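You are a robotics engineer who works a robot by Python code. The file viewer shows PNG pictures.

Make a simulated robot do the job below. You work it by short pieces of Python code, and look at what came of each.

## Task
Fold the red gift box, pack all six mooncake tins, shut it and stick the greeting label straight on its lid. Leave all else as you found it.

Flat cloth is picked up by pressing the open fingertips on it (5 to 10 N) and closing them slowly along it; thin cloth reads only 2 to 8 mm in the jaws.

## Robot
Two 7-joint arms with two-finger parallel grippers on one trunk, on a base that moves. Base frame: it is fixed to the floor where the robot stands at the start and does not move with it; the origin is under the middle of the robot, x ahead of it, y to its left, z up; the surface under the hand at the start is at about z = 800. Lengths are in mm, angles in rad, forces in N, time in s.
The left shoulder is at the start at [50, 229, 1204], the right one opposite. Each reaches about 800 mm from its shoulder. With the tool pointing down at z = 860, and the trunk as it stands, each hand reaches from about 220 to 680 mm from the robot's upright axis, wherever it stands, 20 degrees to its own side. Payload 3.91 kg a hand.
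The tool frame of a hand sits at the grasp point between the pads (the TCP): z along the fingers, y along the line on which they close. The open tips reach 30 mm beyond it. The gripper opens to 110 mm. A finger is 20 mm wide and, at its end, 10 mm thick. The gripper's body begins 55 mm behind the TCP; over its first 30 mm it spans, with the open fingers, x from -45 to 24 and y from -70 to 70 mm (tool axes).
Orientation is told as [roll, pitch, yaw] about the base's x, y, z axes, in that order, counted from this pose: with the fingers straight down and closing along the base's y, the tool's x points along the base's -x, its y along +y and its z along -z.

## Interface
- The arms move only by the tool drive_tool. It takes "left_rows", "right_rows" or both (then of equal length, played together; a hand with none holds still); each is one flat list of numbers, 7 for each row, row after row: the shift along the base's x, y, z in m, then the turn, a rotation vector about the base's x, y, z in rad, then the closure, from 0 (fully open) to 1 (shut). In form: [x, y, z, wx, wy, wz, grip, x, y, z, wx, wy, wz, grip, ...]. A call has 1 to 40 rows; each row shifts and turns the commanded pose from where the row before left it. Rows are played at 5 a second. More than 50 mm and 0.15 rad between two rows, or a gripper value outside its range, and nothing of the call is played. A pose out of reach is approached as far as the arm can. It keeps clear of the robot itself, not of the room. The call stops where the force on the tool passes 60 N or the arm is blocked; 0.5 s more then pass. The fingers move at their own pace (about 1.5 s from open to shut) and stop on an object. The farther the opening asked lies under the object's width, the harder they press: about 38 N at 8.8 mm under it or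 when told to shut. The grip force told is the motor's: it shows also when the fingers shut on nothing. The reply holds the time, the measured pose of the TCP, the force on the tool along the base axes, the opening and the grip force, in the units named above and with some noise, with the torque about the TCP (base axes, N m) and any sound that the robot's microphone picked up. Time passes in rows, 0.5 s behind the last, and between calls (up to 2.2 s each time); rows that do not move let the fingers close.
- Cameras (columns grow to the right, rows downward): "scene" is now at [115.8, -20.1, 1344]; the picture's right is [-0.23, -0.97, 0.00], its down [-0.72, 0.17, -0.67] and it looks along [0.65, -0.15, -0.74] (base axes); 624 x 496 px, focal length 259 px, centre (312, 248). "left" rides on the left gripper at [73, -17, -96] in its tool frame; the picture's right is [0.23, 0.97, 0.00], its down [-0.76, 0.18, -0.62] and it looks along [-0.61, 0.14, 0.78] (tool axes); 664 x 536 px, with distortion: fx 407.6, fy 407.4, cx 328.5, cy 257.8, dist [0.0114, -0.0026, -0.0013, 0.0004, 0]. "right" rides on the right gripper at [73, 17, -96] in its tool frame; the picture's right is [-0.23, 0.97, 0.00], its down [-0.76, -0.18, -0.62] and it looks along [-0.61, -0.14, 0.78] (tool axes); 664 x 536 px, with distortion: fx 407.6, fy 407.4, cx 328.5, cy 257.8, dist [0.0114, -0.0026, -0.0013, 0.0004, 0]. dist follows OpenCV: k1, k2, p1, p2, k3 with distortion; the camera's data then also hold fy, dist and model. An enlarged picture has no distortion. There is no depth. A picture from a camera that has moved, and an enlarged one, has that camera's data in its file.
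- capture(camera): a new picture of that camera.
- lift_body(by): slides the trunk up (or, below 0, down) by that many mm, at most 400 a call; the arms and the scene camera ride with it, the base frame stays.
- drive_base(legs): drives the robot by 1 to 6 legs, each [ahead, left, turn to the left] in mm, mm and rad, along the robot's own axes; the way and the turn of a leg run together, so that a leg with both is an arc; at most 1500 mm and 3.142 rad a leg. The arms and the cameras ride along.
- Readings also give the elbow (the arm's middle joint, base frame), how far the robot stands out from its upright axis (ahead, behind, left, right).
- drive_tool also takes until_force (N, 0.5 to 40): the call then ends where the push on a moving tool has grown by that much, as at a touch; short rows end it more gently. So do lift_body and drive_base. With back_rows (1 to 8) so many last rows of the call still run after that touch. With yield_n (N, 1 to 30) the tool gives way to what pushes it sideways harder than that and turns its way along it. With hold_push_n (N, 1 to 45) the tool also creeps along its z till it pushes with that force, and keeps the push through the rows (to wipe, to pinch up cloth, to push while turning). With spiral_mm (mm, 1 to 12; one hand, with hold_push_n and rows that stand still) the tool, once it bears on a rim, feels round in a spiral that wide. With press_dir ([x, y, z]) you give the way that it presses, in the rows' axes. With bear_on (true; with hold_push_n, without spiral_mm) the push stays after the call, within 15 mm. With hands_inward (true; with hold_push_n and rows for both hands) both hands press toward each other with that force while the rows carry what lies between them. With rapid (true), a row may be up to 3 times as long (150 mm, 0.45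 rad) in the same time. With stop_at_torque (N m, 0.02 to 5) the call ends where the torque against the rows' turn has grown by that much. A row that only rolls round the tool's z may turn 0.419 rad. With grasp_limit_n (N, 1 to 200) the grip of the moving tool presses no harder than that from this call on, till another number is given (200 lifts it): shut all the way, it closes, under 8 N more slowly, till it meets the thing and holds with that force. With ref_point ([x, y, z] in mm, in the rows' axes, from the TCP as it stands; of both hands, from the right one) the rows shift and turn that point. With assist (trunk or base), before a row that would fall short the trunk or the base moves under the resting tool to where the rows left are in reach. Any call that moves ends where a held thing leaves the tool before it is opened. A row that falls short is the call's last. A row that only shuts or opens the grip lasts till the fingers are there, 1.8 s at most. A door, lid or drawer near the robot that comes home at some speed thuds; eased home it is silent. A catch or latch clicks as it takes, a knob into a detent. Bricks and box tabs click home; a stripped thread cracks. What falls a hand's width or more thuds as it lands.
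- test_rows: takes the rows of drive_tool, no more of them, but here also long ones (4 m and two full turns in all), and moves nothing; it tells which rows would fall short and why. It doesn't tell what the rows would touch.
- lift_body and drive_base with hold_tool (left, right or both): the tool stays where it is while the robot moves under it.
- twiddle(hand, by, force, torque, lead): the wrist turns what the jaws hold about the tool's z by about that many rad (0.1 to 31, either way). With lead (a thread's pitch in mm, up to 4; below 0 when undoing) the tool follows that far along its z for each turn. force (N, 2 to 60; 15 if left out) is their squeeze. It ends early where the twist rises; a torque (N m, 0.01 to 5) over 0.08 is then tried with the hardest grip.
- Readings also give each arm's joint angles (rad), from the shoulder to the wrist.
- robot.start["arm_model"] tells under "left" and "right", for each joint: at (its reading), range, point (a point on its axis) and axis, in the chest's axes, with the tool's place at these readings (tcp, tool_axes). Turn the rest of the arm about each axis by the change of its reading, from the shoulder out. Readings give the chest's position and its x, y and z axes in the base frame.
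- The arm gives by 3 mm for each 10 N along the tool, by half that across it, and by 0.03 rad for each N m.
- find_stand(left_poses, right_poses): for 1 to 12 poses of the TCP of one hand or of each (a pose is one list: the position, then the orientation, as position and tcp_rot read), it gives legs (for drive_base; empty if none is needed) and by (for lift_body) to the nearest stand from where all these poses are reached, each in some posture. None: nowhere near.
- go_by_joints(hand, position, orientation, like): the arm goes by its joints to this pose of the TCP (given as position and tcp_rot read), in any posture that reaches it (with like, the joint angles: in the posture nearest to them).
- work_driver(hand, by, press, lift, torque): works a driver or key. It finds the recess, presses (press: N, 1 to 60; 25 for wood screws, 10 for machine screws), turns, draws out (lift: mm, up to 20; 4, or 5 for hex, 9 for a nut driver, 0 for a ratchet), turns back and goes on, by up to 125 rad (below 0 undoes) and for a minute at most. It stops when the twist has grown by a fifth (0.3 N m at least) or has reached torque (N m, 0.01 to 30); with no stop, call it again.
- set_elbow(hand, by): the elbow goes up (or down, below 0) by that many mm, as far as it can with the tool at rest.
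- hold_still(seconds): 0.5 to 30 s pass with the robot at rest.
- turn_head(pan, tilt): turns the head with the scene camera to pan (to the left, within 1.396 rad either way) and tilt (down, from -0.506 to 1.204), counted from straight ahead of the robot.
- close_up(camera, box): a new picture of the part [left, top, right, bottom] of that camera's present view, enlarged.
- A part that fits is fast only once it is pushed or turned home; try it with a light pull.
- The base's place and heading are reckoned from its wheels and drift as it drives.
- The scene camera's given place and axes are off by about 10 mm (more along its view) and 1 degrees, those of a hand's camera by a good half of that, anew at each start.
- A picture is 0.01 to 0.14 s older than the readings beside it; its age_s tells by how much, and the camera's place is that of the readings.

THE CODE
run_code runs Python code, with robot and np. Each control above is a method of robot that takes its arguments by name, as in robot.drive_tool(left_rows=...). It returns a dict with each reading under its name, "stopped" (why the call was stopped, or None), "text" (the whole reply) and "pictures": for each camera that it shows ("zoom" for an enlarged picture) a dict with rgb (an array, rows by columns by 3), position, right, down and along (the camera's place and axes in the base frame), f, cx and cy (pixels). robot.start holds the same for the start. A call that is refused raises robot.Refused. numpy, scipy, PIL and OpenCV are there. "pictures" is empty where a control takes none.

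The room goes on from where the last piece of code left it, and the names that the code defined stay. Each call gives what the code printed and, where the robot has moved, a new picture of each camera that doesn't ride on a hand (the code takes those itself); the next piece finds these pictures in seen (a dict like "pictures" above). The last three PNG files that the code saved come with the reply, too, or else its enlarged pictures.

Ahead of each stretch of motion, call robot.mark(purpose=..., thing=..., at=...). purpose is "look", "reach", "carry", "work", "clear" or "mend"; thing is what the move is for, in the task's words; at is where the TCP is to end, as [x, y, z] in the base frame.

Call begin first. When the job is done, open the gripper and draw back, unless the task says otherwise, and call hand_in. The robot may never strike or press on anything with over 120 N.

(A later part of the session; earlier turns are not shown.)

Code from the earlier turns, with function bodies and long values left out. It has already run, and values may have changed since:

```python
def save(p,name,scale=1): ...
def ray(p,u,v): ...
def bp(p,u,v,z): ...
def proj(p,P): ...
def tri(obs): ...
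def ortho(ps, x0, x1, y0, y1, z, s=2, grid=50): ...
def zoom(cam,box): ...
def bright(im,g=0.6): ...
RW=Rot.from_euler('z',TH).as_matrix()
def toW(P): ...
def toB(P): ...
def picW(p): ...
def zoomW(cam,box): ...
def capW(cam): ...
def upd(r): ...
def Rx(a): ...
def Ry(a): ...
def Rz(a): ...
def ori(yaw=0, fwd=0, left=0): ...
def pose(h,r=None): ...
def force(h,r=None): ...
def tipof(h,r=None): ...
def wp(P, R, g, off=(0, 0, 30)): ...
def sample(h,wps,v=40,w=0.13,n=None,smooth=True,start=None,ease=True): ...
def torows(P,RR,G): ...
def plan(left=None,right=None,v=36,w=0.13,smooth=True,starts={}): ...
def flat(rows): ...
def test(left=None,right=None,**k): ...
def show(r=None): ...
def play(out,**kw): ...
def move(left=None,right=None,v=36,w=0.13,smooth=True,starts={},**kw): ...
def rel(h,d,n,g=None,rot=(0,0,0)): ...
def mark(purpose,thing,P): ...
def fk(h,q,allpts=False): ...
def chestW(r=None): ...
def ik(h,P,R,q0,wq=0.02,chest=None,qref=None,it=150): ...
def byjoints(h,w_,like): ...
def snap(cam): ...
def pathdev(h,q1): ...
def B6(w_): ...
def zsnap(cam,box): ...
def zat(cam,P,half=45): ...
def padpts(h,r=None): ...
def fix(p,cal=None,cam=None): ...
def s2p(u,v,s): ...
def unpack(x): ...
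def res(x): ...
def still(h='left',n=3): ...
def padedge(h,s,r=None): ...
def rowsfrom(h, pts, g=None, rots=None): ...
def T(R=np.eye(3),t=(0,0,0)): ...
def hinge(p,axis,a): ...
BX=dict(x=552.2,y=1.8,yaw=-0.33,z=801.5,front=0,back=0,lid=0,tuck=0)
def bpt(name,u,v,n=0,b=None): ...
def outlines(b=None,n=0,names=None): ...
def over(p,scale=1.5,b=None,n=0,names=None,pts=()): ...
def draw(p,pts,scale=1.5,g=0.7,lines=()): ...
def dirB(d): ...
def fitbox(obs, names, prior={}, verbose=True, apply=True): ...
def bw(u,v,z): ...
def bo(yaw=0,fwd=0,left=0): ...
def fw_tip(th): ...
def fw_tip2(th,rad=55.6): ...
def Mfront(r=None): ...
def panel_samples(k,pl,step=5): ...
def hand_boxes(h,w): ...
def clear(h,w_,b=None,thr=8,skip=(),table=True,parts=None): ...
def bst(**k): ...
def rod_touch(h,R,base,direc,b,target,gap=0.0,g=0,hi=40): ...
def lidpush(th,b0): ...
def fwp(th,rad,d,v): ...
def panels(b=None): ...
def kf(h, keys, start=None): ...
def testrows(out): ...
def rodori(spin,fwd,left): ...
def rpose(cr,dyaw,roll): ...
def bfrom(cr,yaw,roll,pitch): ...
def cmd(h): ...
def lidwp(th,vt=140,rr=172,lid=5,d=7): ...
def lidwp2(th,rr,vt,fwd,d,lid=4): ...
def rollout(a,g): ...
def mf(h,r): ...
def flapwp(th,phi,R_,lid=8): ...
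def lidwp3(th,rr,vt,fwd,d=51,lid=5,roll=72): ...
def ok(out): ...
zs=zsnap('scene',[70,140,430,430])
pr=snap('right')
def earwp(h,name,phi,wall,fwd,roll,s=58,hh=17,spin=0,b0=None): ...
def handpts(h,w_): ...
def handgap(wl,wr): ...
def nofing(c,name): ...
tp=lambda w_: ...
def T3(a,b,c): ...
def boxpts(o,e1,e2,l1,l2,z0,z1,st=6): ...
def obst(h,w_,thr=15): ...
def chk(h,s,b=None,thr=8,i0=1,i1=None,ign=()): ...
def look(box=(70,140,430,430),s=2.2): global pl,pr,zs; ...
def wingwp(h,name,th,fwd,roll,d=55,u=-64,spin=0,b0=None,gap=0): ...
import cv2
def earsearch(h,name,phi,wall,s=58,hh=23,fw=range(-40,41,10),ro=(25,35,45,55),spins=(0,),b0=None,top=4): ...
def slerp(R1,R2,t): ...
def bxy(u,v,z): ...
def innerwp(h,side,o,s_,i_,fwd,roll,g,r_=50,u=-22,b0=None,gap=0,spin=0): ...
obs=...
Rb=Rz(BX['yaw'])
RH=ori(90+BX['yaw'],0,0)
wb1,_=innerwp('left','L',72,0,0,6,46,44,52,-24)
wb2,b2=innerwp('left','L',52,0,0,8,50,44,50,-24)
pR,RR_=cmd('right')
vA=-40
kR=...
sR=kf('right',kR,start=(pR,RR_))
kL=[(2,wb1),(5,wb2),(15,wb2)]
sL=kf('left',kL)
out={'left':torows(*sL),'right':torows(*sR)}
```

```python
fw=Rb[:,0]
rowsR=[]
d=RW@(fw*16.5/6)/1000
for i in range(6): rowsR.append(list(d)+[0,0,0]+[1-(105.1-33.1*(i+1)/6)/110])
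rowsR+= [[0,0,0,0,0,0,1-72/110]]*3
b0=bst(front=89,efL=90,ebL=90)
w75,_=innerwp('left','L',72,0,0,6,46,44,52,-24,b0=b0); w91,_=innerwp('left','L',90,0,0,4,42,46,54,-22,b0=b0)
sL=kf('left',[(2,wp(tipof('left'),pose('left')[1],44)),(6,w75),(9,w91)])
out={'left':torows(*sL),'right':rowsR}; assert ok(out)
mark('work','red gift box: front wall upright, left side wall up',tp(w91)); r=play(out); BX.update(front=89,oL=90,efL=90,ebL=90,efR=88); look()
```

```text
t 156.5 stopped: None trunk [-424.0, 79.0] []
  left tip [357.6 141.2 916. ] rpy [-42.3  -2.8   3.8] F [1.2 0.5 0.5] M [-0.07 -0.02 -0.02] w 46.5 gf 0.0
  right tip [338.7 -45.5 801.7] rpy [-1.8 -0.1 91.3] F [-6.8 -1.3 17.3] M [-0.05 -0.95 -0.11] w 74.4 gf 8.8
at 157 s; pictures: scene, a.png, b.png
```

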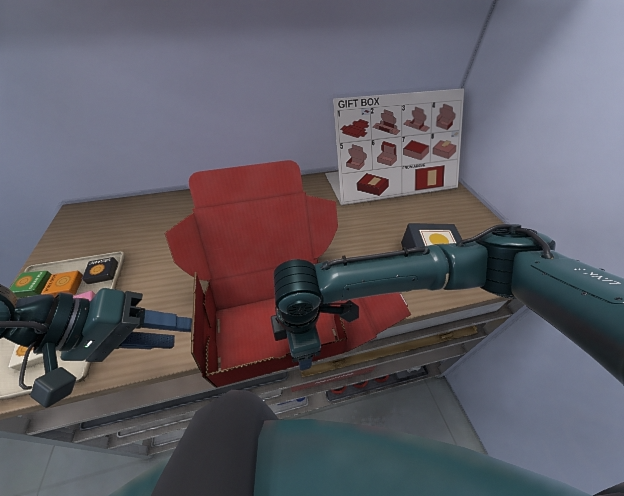

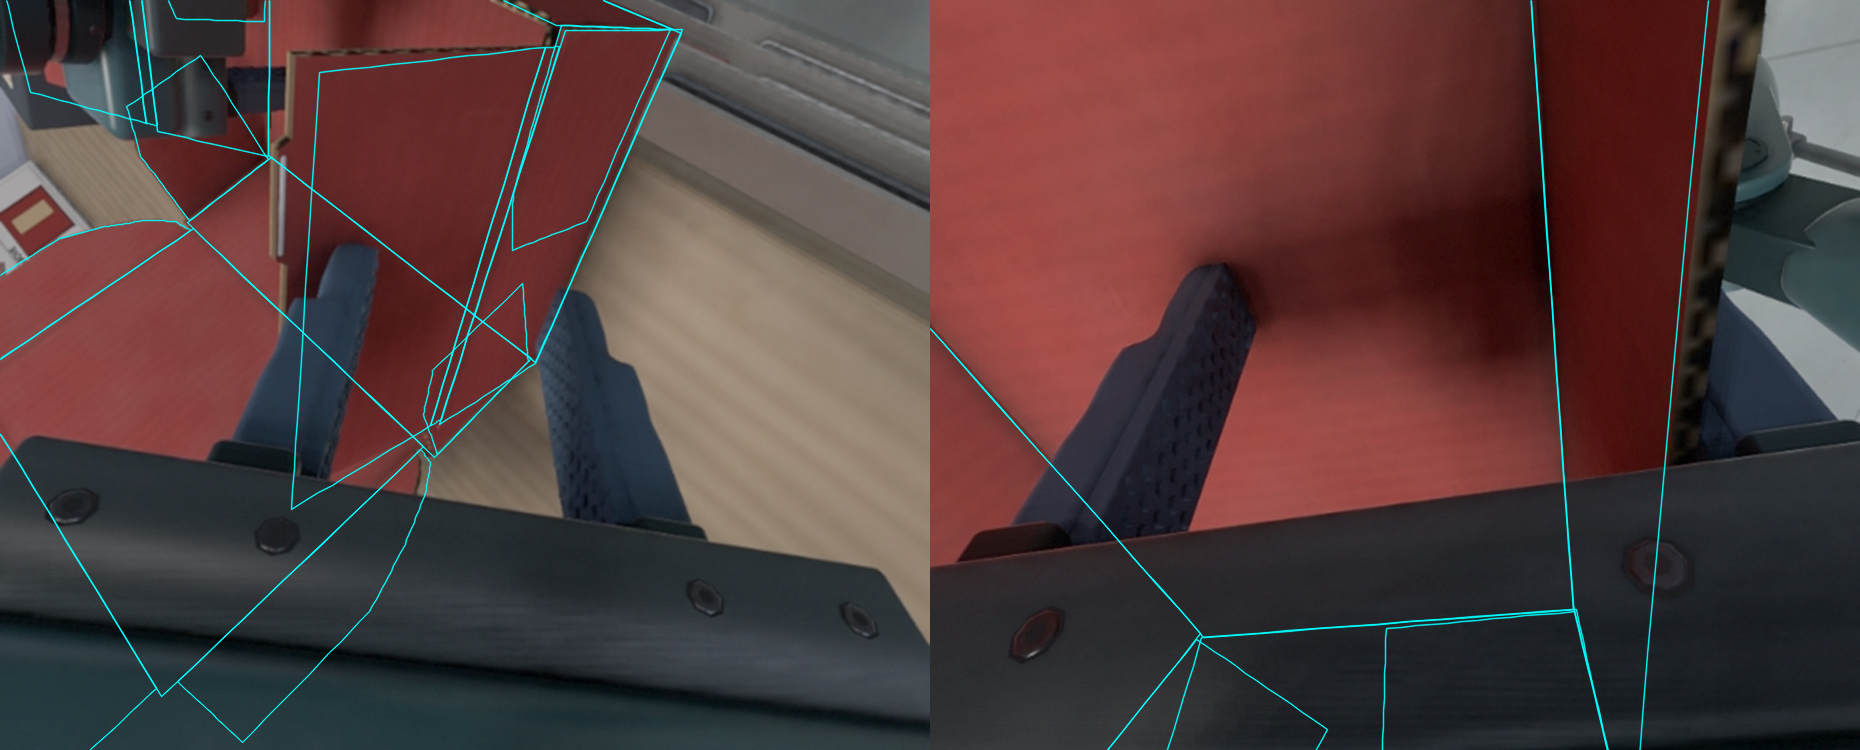

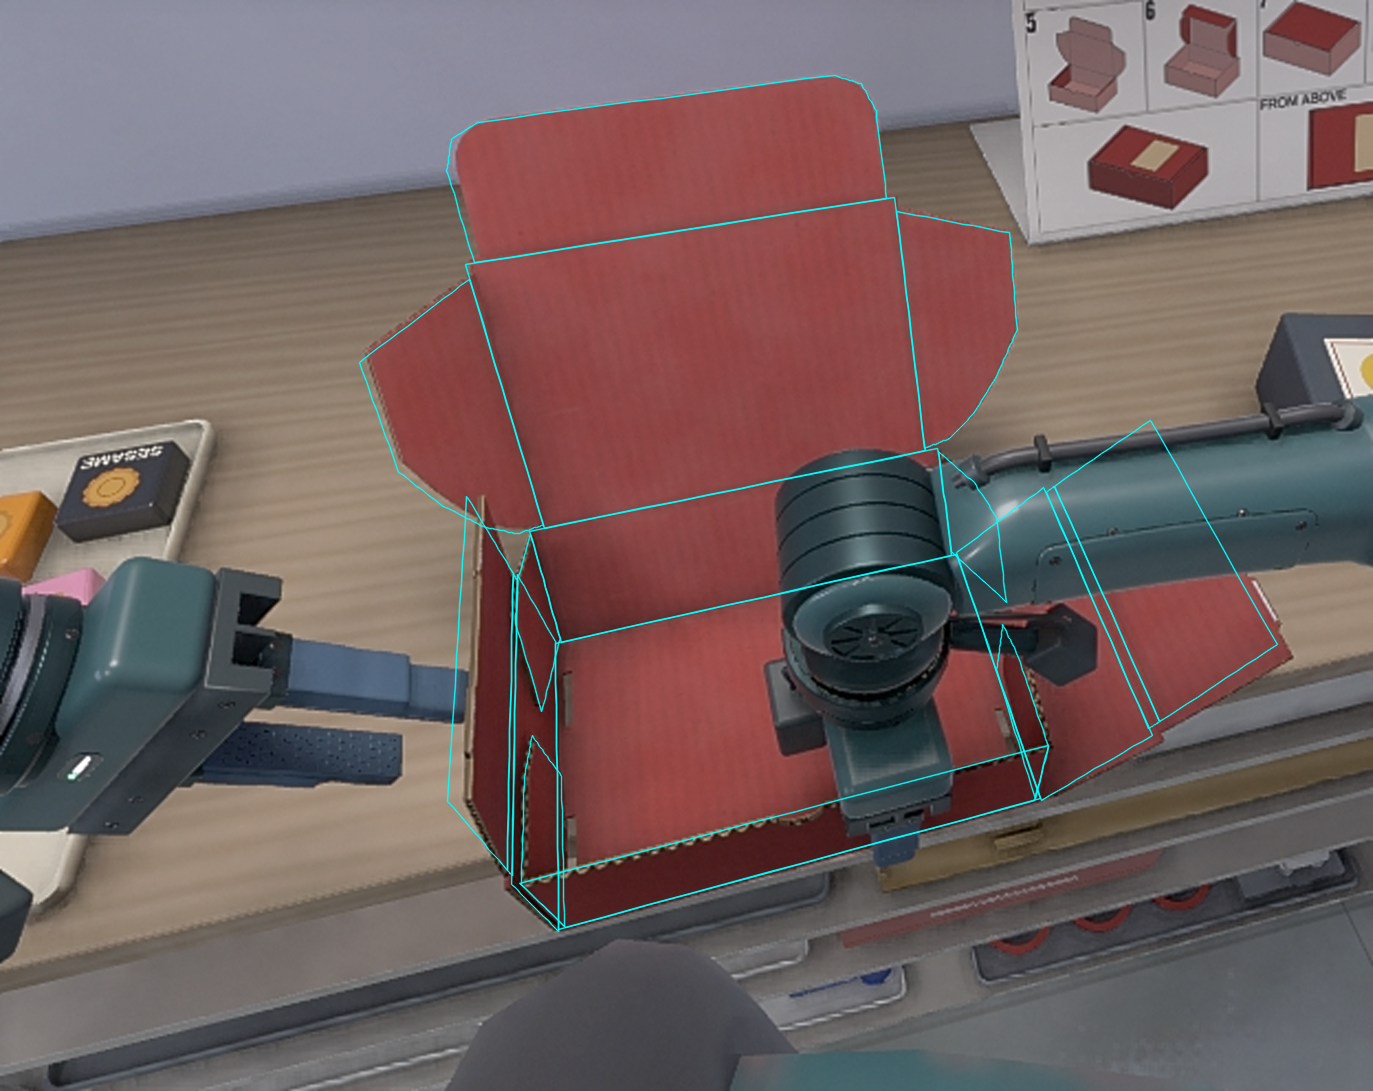

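```python
BX.update(front=88,oR=36,efR=82)
b0=bst(efL=90,ebL=96)
KW=[innerwp('left','L',90.5,s_,i_,fwd,roll,g,r_,-22,b0=b0) for s_,i_,fwd,roll,g,r_ in[(14,8,1,33,54,54),(26,14,0,24,58,54),(36,19,0,16,60,54)]]
for w_,b_ in KW: print(np.round(tp(w_),1),clear('left',w_,b_,thr=10),handgap(w_,(pose('right')[0],pose('right')[1],74)))
s=kf('left',[(3,KW[0][0]),(6,KW[1][0]),(8,KW[2][0])]); out={'left':torows(*s)}; assert ok(out)
mark('work','red gift box: fold left inner wall over',tp(KW[2][0])); r=play(out); BX.update(KW[2][1]); look()
```

```text
[357.5 124.6 914.4] [('tip-', 'iL', 0.1)] 94.0
[357.7 112.4 908.9] [('tip-', 'iL', 0.1)] 77.0
[357.9 104.1 902.1] [('tip-', 'iL', 0.0)] 66.0
t 158.7 stopped: None trunk [-424.0, 79.0] []
  left tip [357.8 105.3 902.5] rpy [-16.    0.    1.2] F [0.5 1.  2.9] M [-0.08 -0.02  0.01] w 59.5 gf 0.0
  right tip [338.8 -45.4 801.8] rpy [-1.7 -0.1 91.3] F [-6.8 -1.8 17.1] M [ 0.04 -0.91 -0.08] w 74.3 gf 8.2
at 159 s; pictures: scene, a.png, b.png
```

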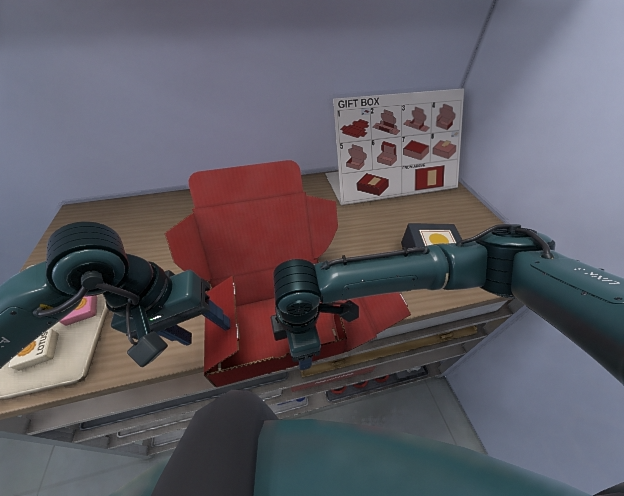

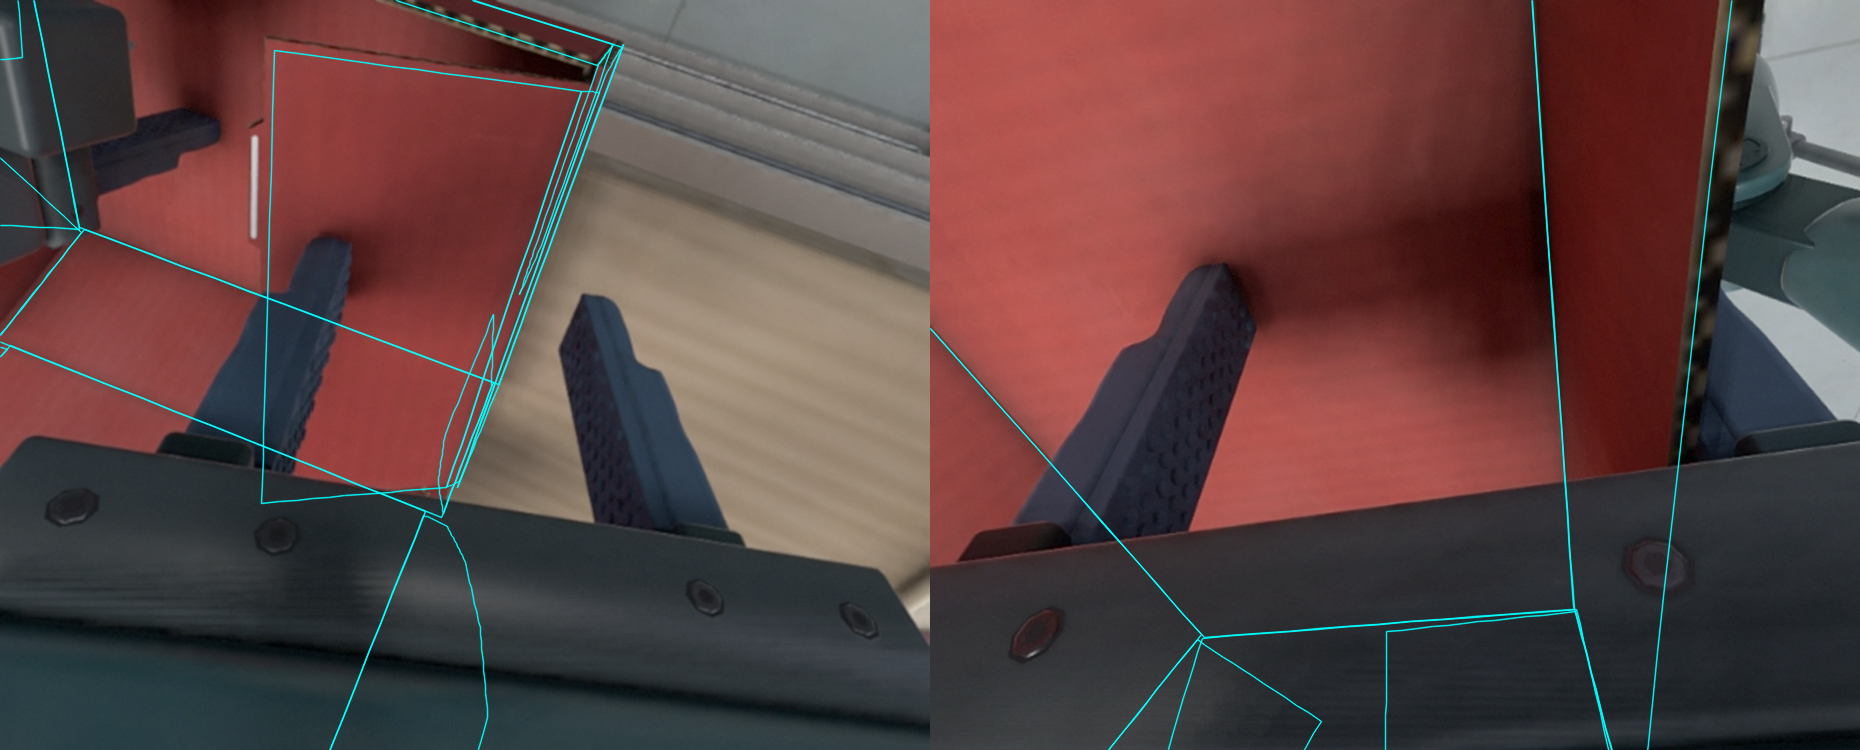

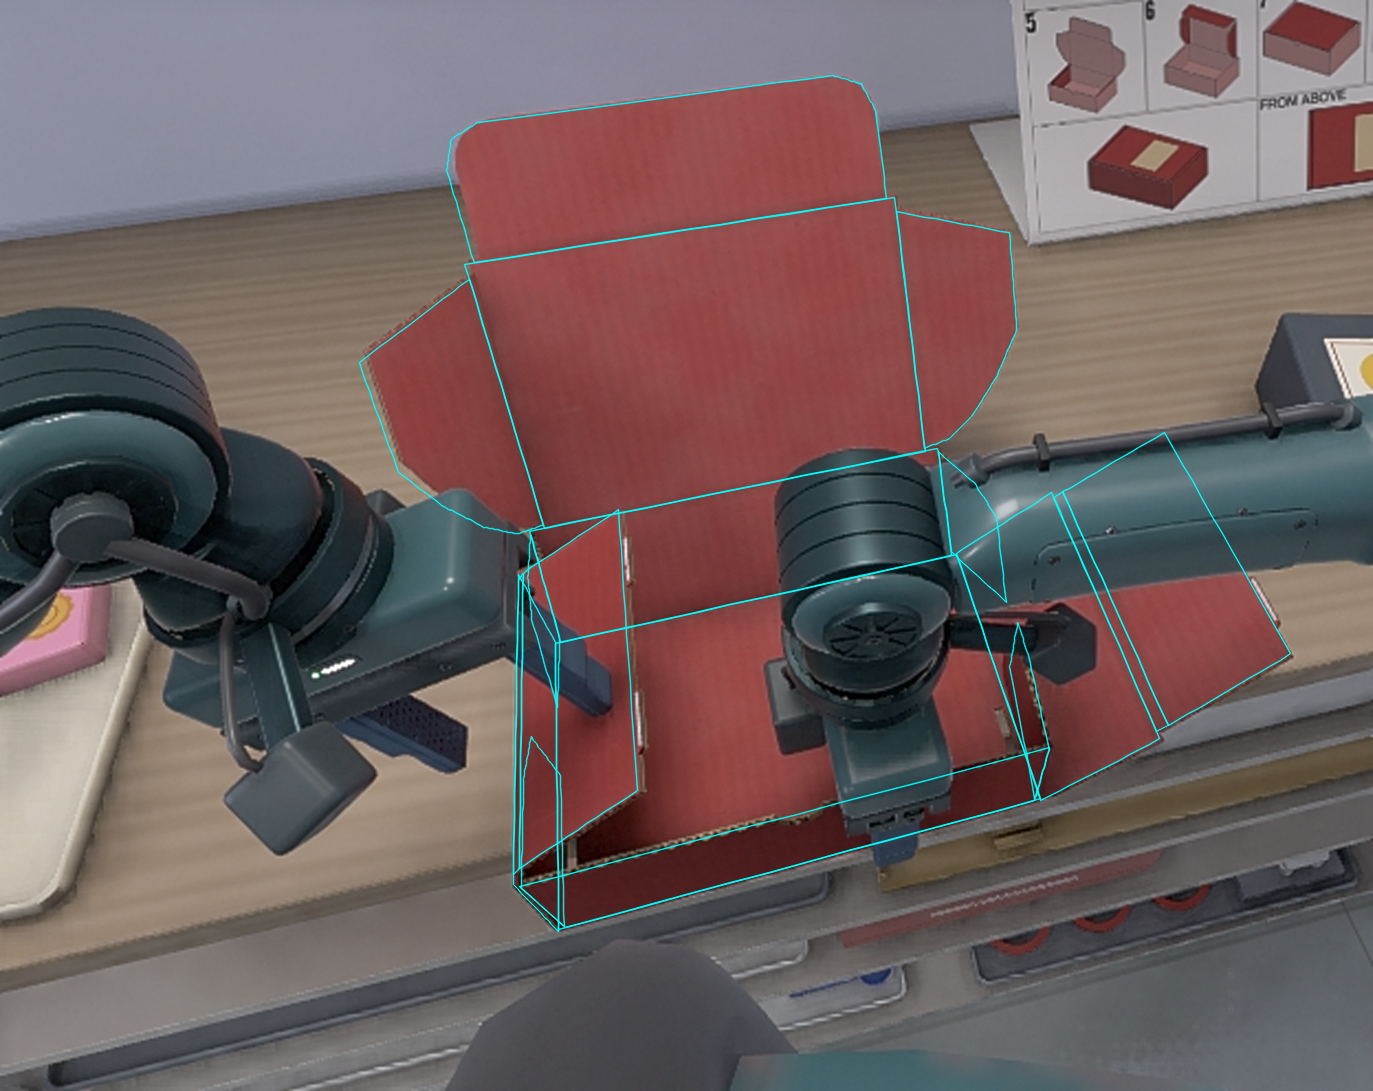

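```python
def earpt(name,n,b,dz=0):
    h_=np.interp(n,[0,49.5,74.5],[70.5,67,55])+dz; su=1 if name[1]=='b' else -1; sv=1 if name[2]=='L' else -1
    return bpt(name,su*(78.9+h_),sv*(119.5+n),0,b)
def Bpose(b,side='R',nf=68,nb=60,lift=0):
    pf=earpt('ef'+side,nf,b); pb=earpt('eb'+side,nb,b)
    Rb_=Rz(b['yaw']); d=Rb_.T@(pb-pf); pitch=np.degrees(np.arctan2(d[2],d[0])); L_=np.hypot(d[0],d[2])
    R_=Rb_@Ry(-pitch)@ori(90,0,0)
    return wp((pf+pb)/2+np.array([0,0,lift]),R_,L_-10),pitch,np.round(Rb_.T@(pf-bw(0,0,0)),1),np.round(Rb_.T@(pb-bw(0,0,0)),1)
b1=bst(front=72,back=60,efR=76,ebR=80)
for f_,k_,e1_,e2_ in[(72,60,76,80),(78,70,82,86),(84,80,88,91),(90,90,90,95)]:
    b_=bst(front=f_,back=k_,efR=e1_,ebR=e2_); w_,pt,pf,pb=Bpose(b_)
    print(f_,k_,np.round(tp(w_),1),round(w_[2],1),round(pt,1),pf,pb,clear('right',w_,b_,thr=15))
hov=Bpose(b1,lift=14)[0]
pR,RR_=cmd('right'); t0=pR+30*RR_[:,2]; print(t0)
RH=ori(90+BX['yaw'],0,0); fw=Rb[:,0]
kR=[(1,wp(t0+np.array([0,0,10]),RH,74)),(3,wp(t0-fw*22+np.array([0,0,24]),RH,80)),(6,wp(t0-fw*22+np.array([0,-10,86]),RH,81)),(8,wp(bxy(-30,-85,908),slerp(RH,hov[1],0.5),81)),(11,hov)]
sR=kf('right',kR,start=(pR,RR_)); chk('right',sR,b=b1,i0=3)
out={'right':torows(*sR)}; testrows(out)
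```

```text
72 60 [ 397.1 -136.1  880.9] 83.1 4.6 [ -34.1 -136.   877.2] [  58.7 -129.9  884.7] [('tip+', 'efR', -1.4), ('tip-', 'ebR', -1.6)]
78 70 [ 394.1 -129.5  876.3] 59.4 6.5 [ -25.1 -129.   872.4] [  43.8 -123.7  880.2] [('tip+', 'efR', -1.7), ('tip-', 'ebR', -1.1)]
84 80 [ 391.2 -123.4  869.7] 38.4 7.8 [ -17.4 -121.9  866.4] [  30.6 -118.5  872.9] [('tip+', 'efR', -1.9), ('tip-', 'ebR', -1.3)]
90 90 [ 388.6 -120.2  861.5] 20.3 7.3 [ -10.9 -119.5  859.6] [  19.1 -114.3  863.5] [('body', 'lid', 8.5), ('tip+', 'efR', -2.1), ('fin+', 'efR', 14.2), ('tip+', 'ebR', 10.3), ('tip-', 'ebR', -1.8), ('body', 'dR', 8.5)]
[341.842 -44.787 796.683]
   right 3 [('fin+', 'front', 0.8)]
   right 4 [('tip+', 'front', 3.6), ('fin+', 'front', 1.0)]
   right 5 [('tip+', 'front', 1.2)]
right 11 rows; max step 29.4 0.029
every row is in reach
at 159 s; pictures: scene
```

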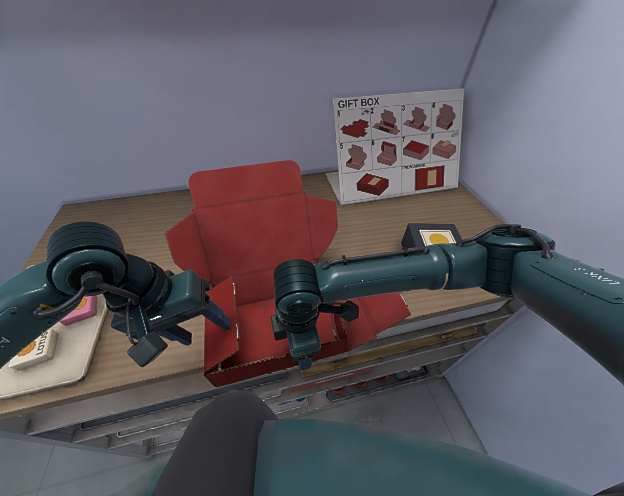

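```python
kR=[(1,wp(t0+np.array([0,0,10]),RH,74)),(3,wp(t0-fw*26+np.array([0,0,24]),RH,81)),(6,wp(t0-fw*26+np.array([0,-10,86]),RH,82)),(8,wp(bxy(-30,-85,908),slerp(RH,hov[1],0.5),83)),(11,hov)]
sR=kf('right',kR,start=(pR,RR_)); out={'right':torows(*sR)}
mark('reach','red gift box: right ears',tp(hov)); r=play(out); BX.update(front=72,efR=76); look()
```

```text
t 162.2 stopped: None trunk [-424.0, 79.0] []
  left tip [358.  104.6 902.4] rpy [-16.4   0.2   1.1] F [-0.   0.1  2.4] M [-0.15 -0.02  0.02] w 60.0 gf 0.9
  right tip [ 392.1 -137.1  894.7] rpy [-2.6  0.5 91.2] F [-0.1 -0.4  0.4] M [-0.03  0.01  0.03] w 82.9 gf 0.0
at 162 s; pictures: scene, a.png, b.png
```

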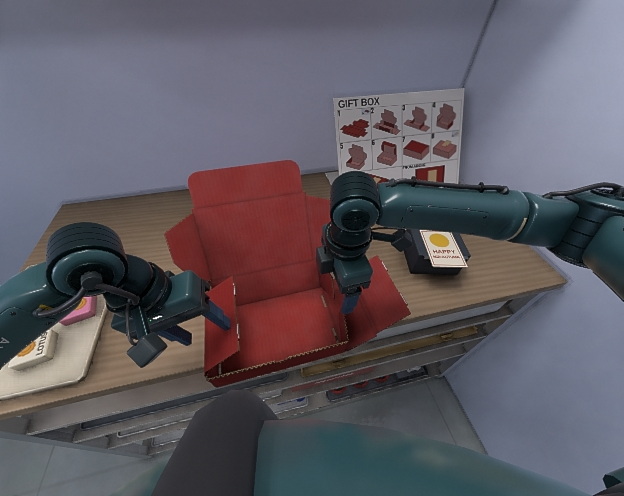

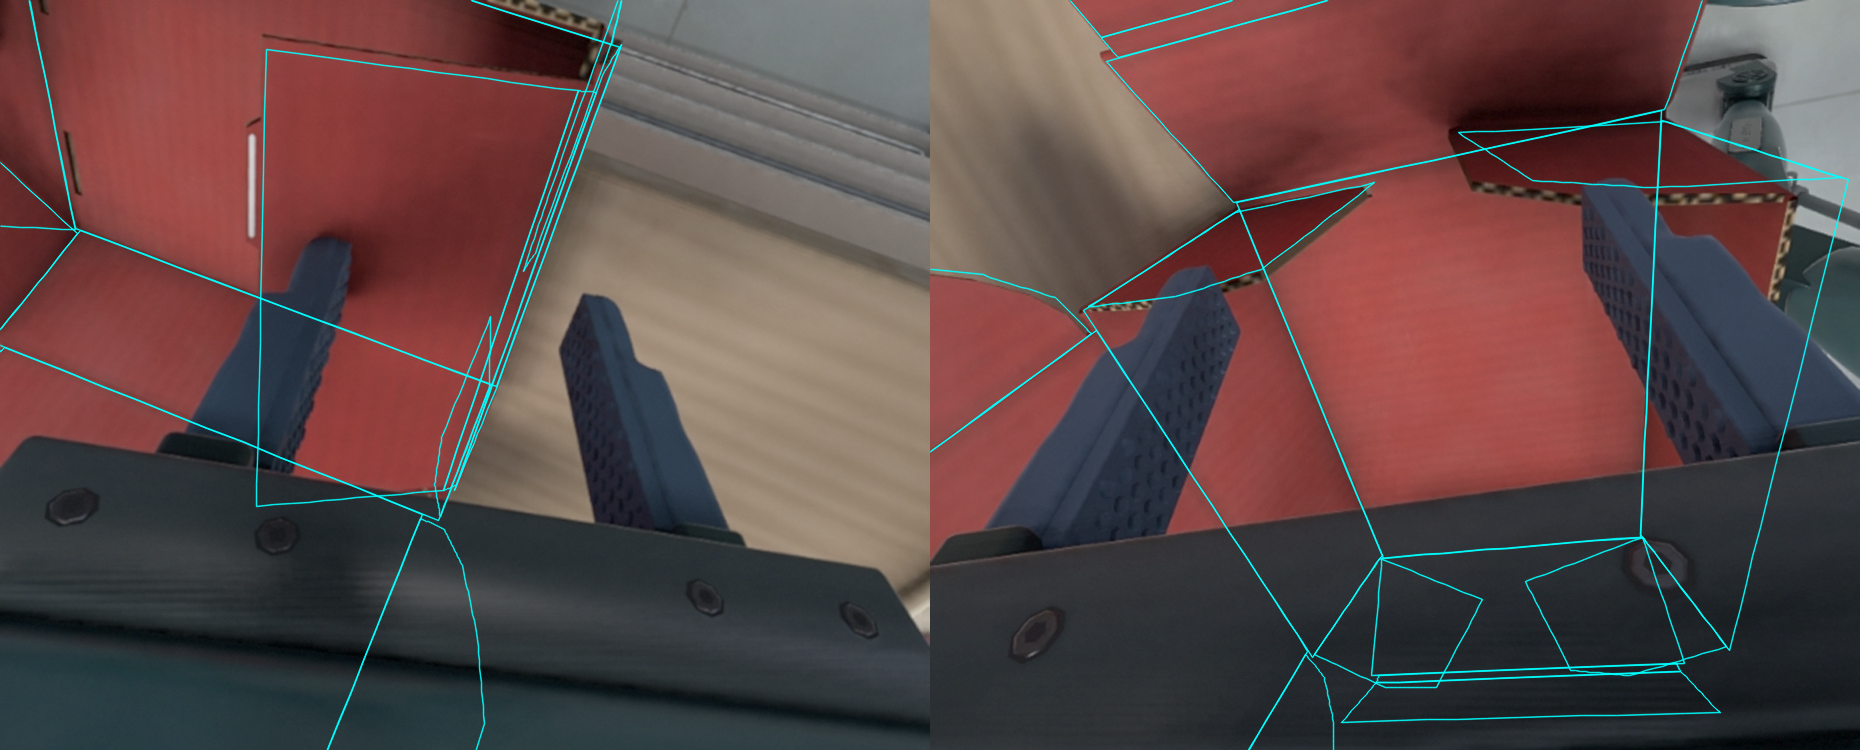

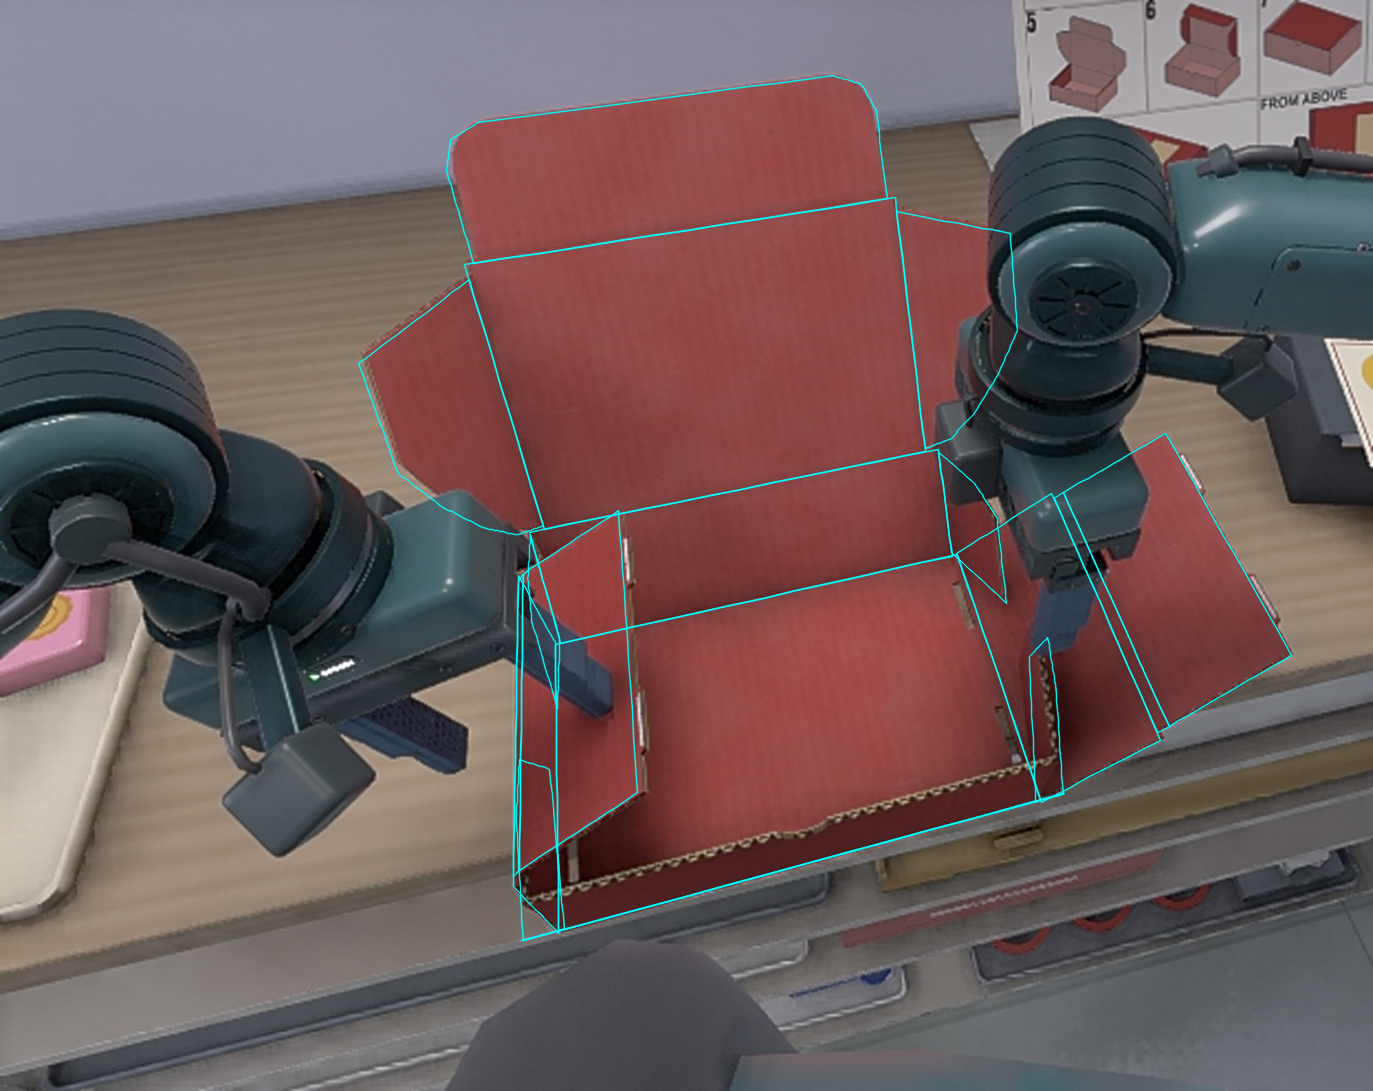

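```python
U=78.9
obs=[(pr,1.4,'efR',-(U+55),-(119.5+74.5),0,542,186),(pr,1.4,'efR',-(U+2.5),-(119.5+74.5),0,520,129),(pr,1.4,'front',-(U+72.6),-119.5,0,863,197),
(pr,1.4,'ebR',U+55,-(119.5+74.5),0,332,277),(pr,1.4,'ebR',U+2.5,-(119.5+74.5),0,443,193),(pr,1.4,'back',U+72.6,-119.5,0,152,311),
(zs,2.2,'front',-(U+72.6),119.5,0,526,900),(zs,2.2,'front',-(U+72.6),-119.5,0,1056,760)]
fitbox(obs,['front','back','efR','ebR'])
z1=zsnap('right',[60,60,664,300]); save(over(z1,2.2),'a.png')
```

```text
{'front': 83.47, 'back': 59.23, 'efR': 77.98, 'ebR': 81.89} resid mm [-0.1 -0.5 -1.3  0.4 -0.9 -0.2 -0.3  0.4  0.8 -0.5 -0.2 -0.5 -2.8  1.1 -1.   0.4]
at 162 s; pictures: a.png
```

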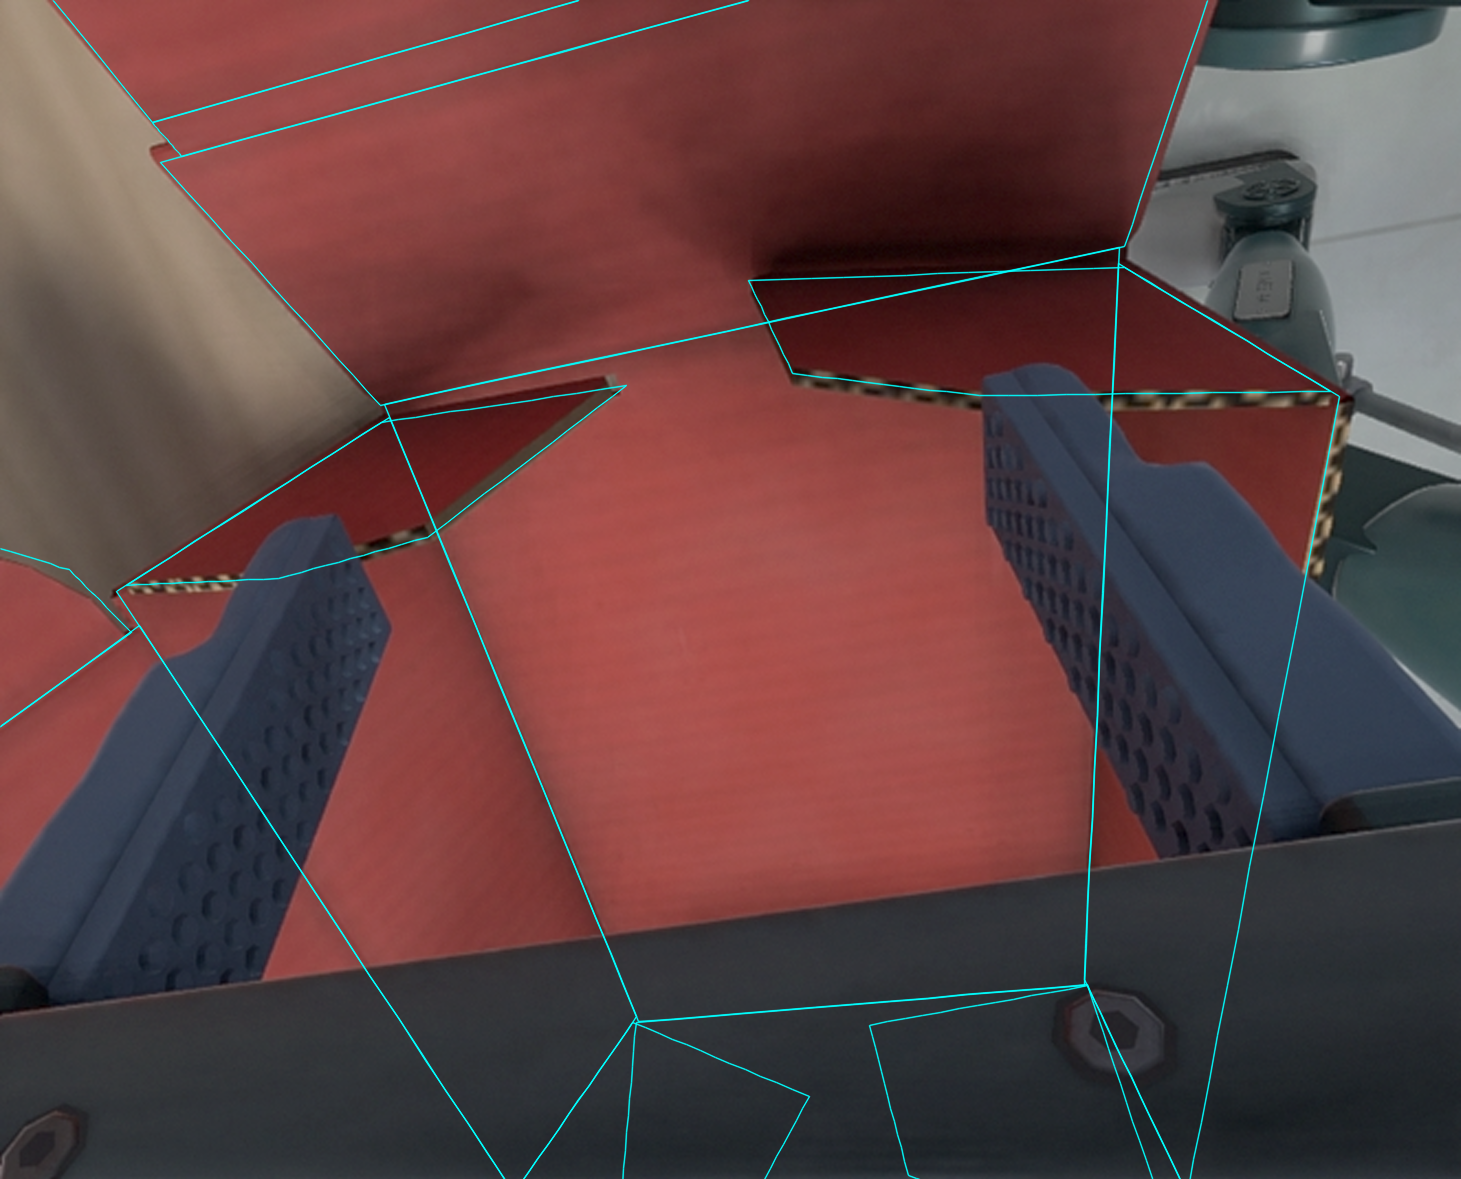

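```python
BK=[]
for f_,k_,e1_,e2_,lift in[(83.5,59.2,78,82,7),(83.5,59.2,78,82,0.5),(85,68,83,86,0.5),(87.3,79,88,91,0.7),(89.7,89.7,91,94,1.0)]:
    b_=bst(front=f_,back=k_,efR=e1_,ebR=e2_); w_,pt,pf,pb=Bpose(b_,nf=66,nb=61,lift=lift); BK.append((w_,b_))
    print(f_,k_,np.round(tp(w_),1),round(w_[2],1),round(pt,1),clear('right',w_,b_,thr=10),'| L',clear('left',(pose('left')[0],pose('left')[1],60),b_,thr=12))
s=kf('right',[(2,BK[0][0]),(4,BK[1][0]),(7,BK[2][0]),(10,BK[3][0]),(14,BK[4][0])]); out={'right':torows(*s)}; testrows(out)
```

```text
83.5 59.2 [ 403.3 -133.6  883.4] 71.9 12.5 [('tip+', 'efR', 3.0), ('tip-', 'ebR', 4.5)] | L [('tip-', 'iL', 0.6)]
83.5 59.2 [ 403.3 -133.6  876.9] 71.9 12.5 [('tip+', 'efR', -2.0), ('tip-', 'ebR', -1.3)] | L [('tip-', 'iL', 0.6)]
85 68 [ 398.  -128.8  874.2] 56.1 13.3 [('tip+', 'efR', -2.1), ('tip-', 'ebR', -1.0)] | L [('tip-', 'iL', 0.6)]
87.3 79 [ 392.1 -123.4  869.3] 37.6 12.0 [('tip+', 'efR', -2.0), ('tip-', 'ebR', -0.5)] | L [('tip-', 'iL', 0.6)]
89.7 89.7 [ 387.1 -120.1  863.1] 21.7 4.3 [('body', 'lid', 6.1), ('tip+', 'efR', -1.4), ('tip-', 'ebR', -1.3), ('body', 'dR', 6.1)] | L [('tip-', 'iL', 0.6), ('sidebox', 'dL', 4.5)]
right 14 rows; max step 8.3 0.086
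every row is in reach
at 162 s; pictures: scene
```

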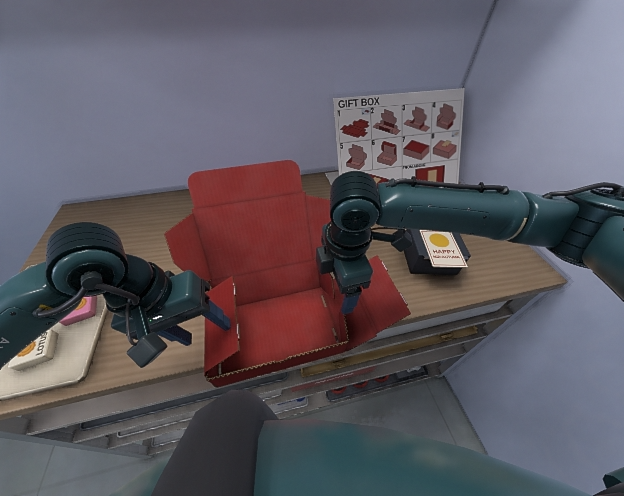

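```python
BK=[]
for f_,k_,e1_,e2_,lift in[(83.5,59.2,78,82,7),(83.5,59.2,78,82,0.5),(85,68,83,86,0.5),(87.3,79,88,91,0.7),(89.7,89.7,91,94,1.0)]:
    b_=bst(front=f_,back=k_,efR=e1_,ebR=e2_); w_,pt,pf,pb=Bpose(b_,nf=68,nb=59.5,lift=lift); BK.append((w_,b_))
s=kf('right',[(2,BK[0][0]),(4,BK[1][0]),(7,BK[2][0]),(10,BK[3][0]),(14,BK[4][0])]); out={'right':torows(*s)}
print(np.round(tp(BK[4][0]),1),BK[4][0][2],pt)
mark('work','red gift box: pull front and back walls upright',tp(BK[4][0])); r=play(out); BX.update(BK[4][1]); BX['ebL']=92; look()
```

```text
[ 388.8 -120.1  863. ] 21.3477697265071 7.3949849760714335
t 165.3 stopped: None trunk [-424.0, 79.0] []
  left tip [357.9 104.8 902.3] rpy [-16.2   0.1   1.1] F [-0.1 -0.8  2.2] M [-0.08 -0.04  0.03] w 59.8 gf 0.1
  right tip [ 391.6 -121.   865.4] rpy [-8.1 -0.1 91.1] F [ 0.5 -0.8  6.7] M [-0.02 -0.18 -0.04] w 21.5 gf 0.9
at 165 s; pictures: scene, a.png, b.png
```

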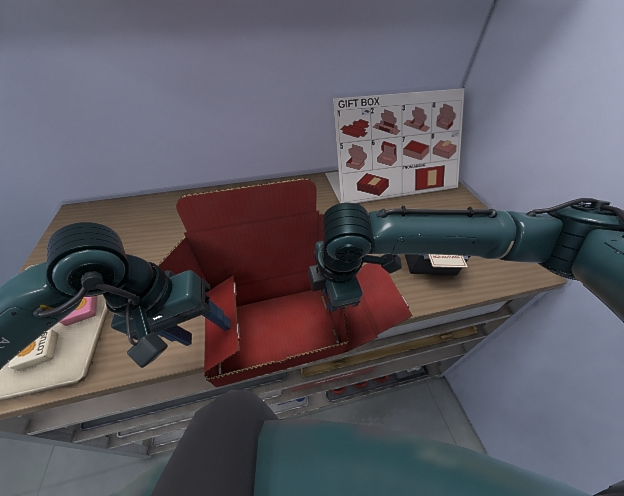

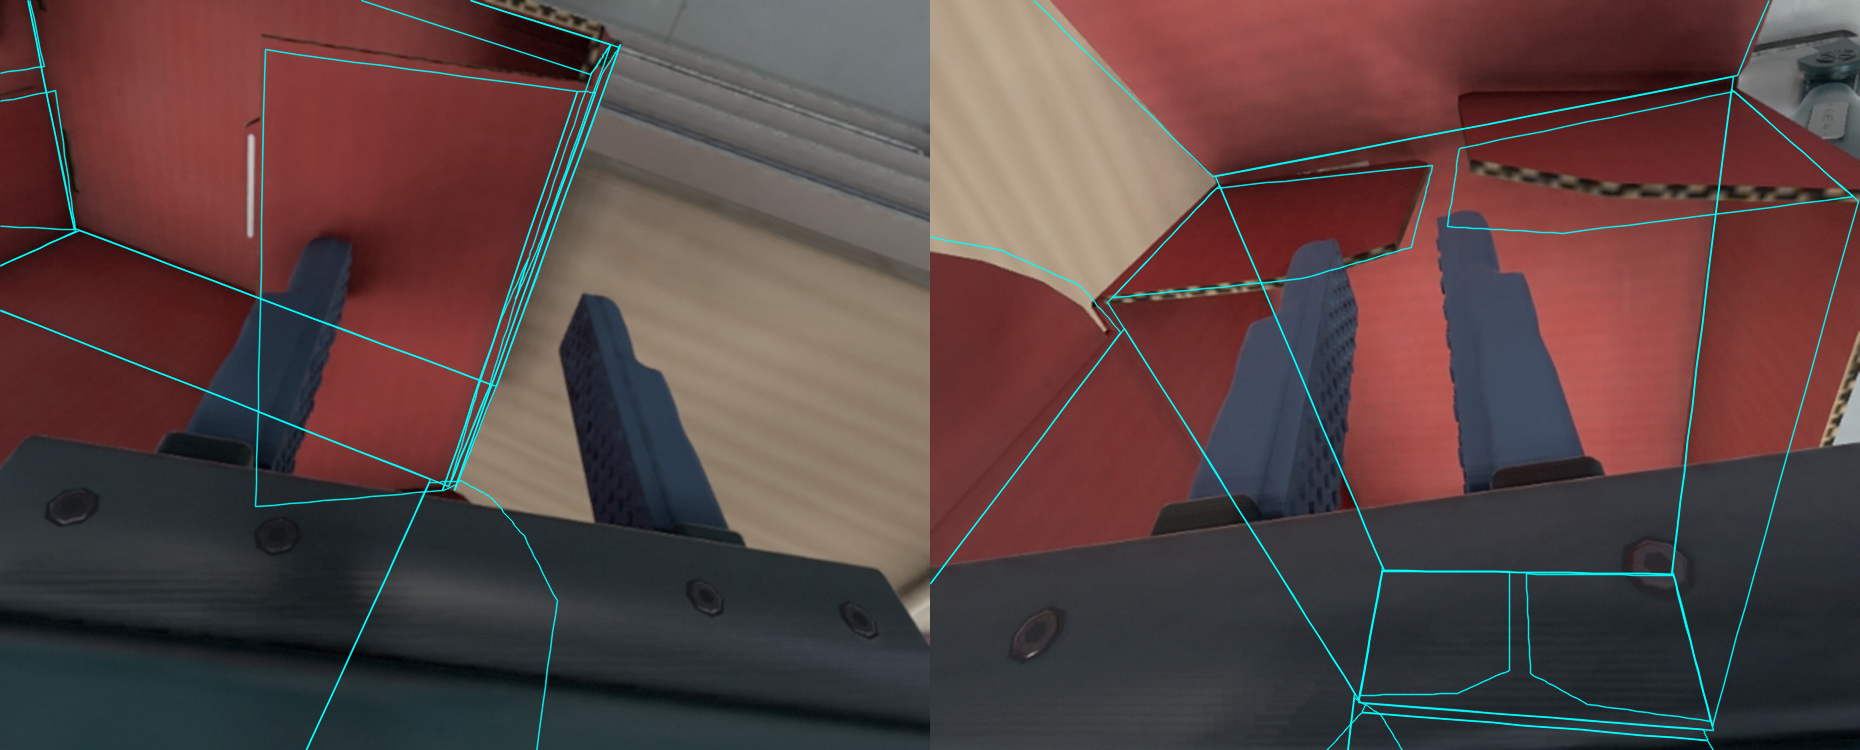

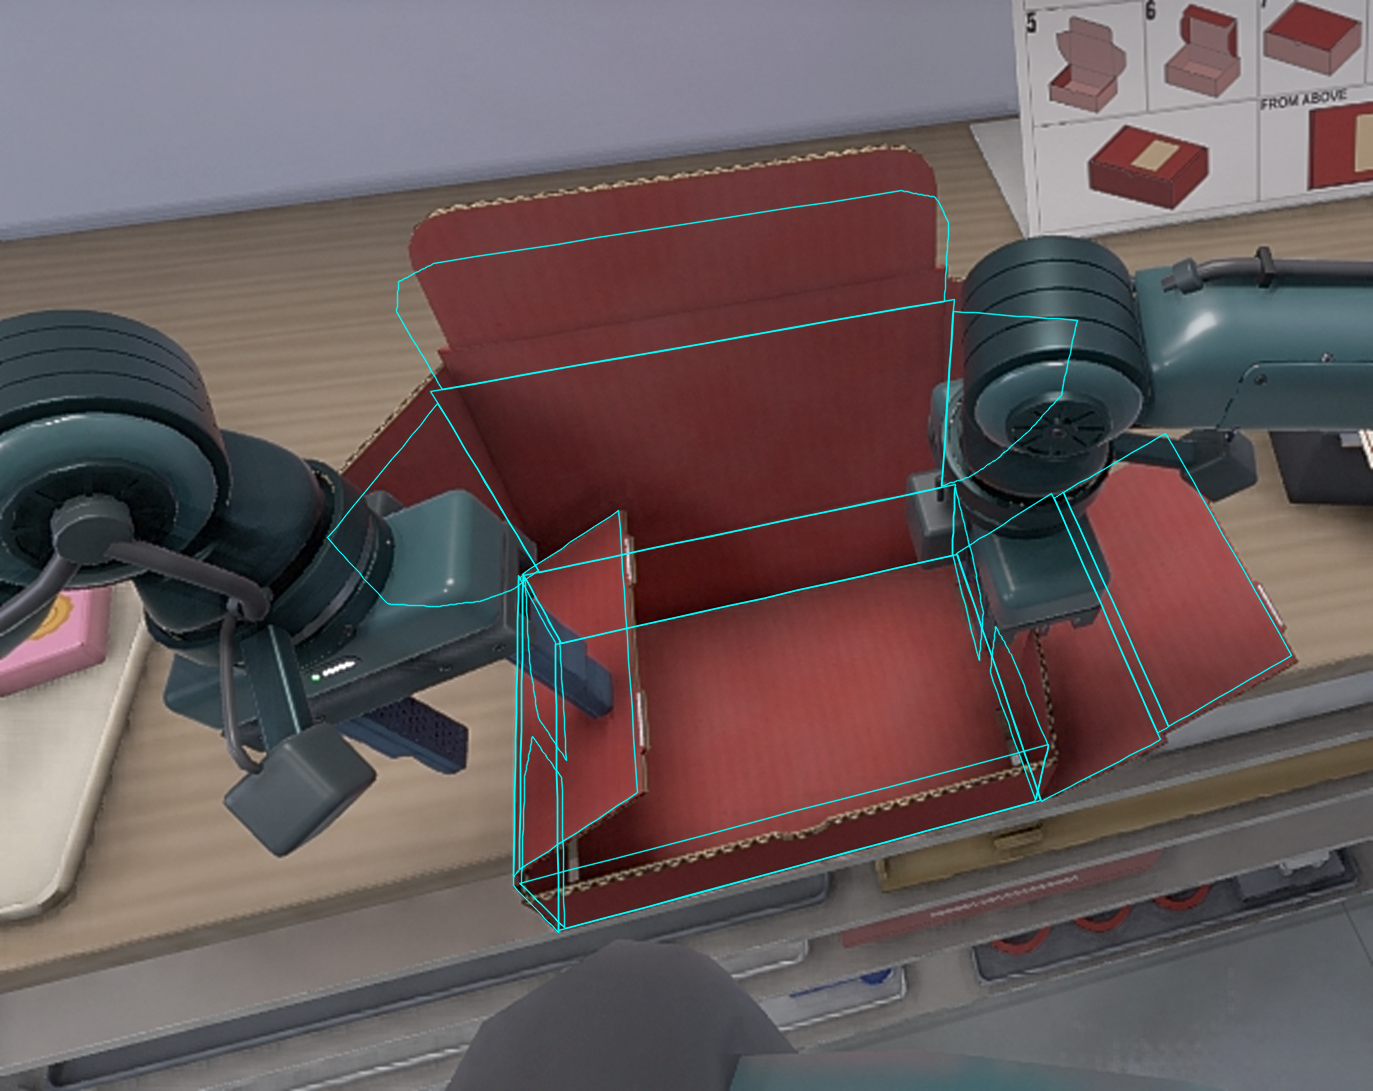

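```python
BX.update(front=83.5,efR=77,back=86.5,ebR=92)
z1=zsnap('scene',[190,330,260,400]); z2=zsnap('left',[300,0,500,160])
save(np.hstack([cv2.resize(bright(z1['rgb']),(1000,795),interpolation=cv2.INTER_CUBIC),cv2.resize(bright(z2['rgb']),(985,795),interpolation=cv2.INTER_CUBIC)]),'a.png')
z3=zsnap('right',[0,0,664,536]); 
```

```text
at 165 s; pictures: a.png
```

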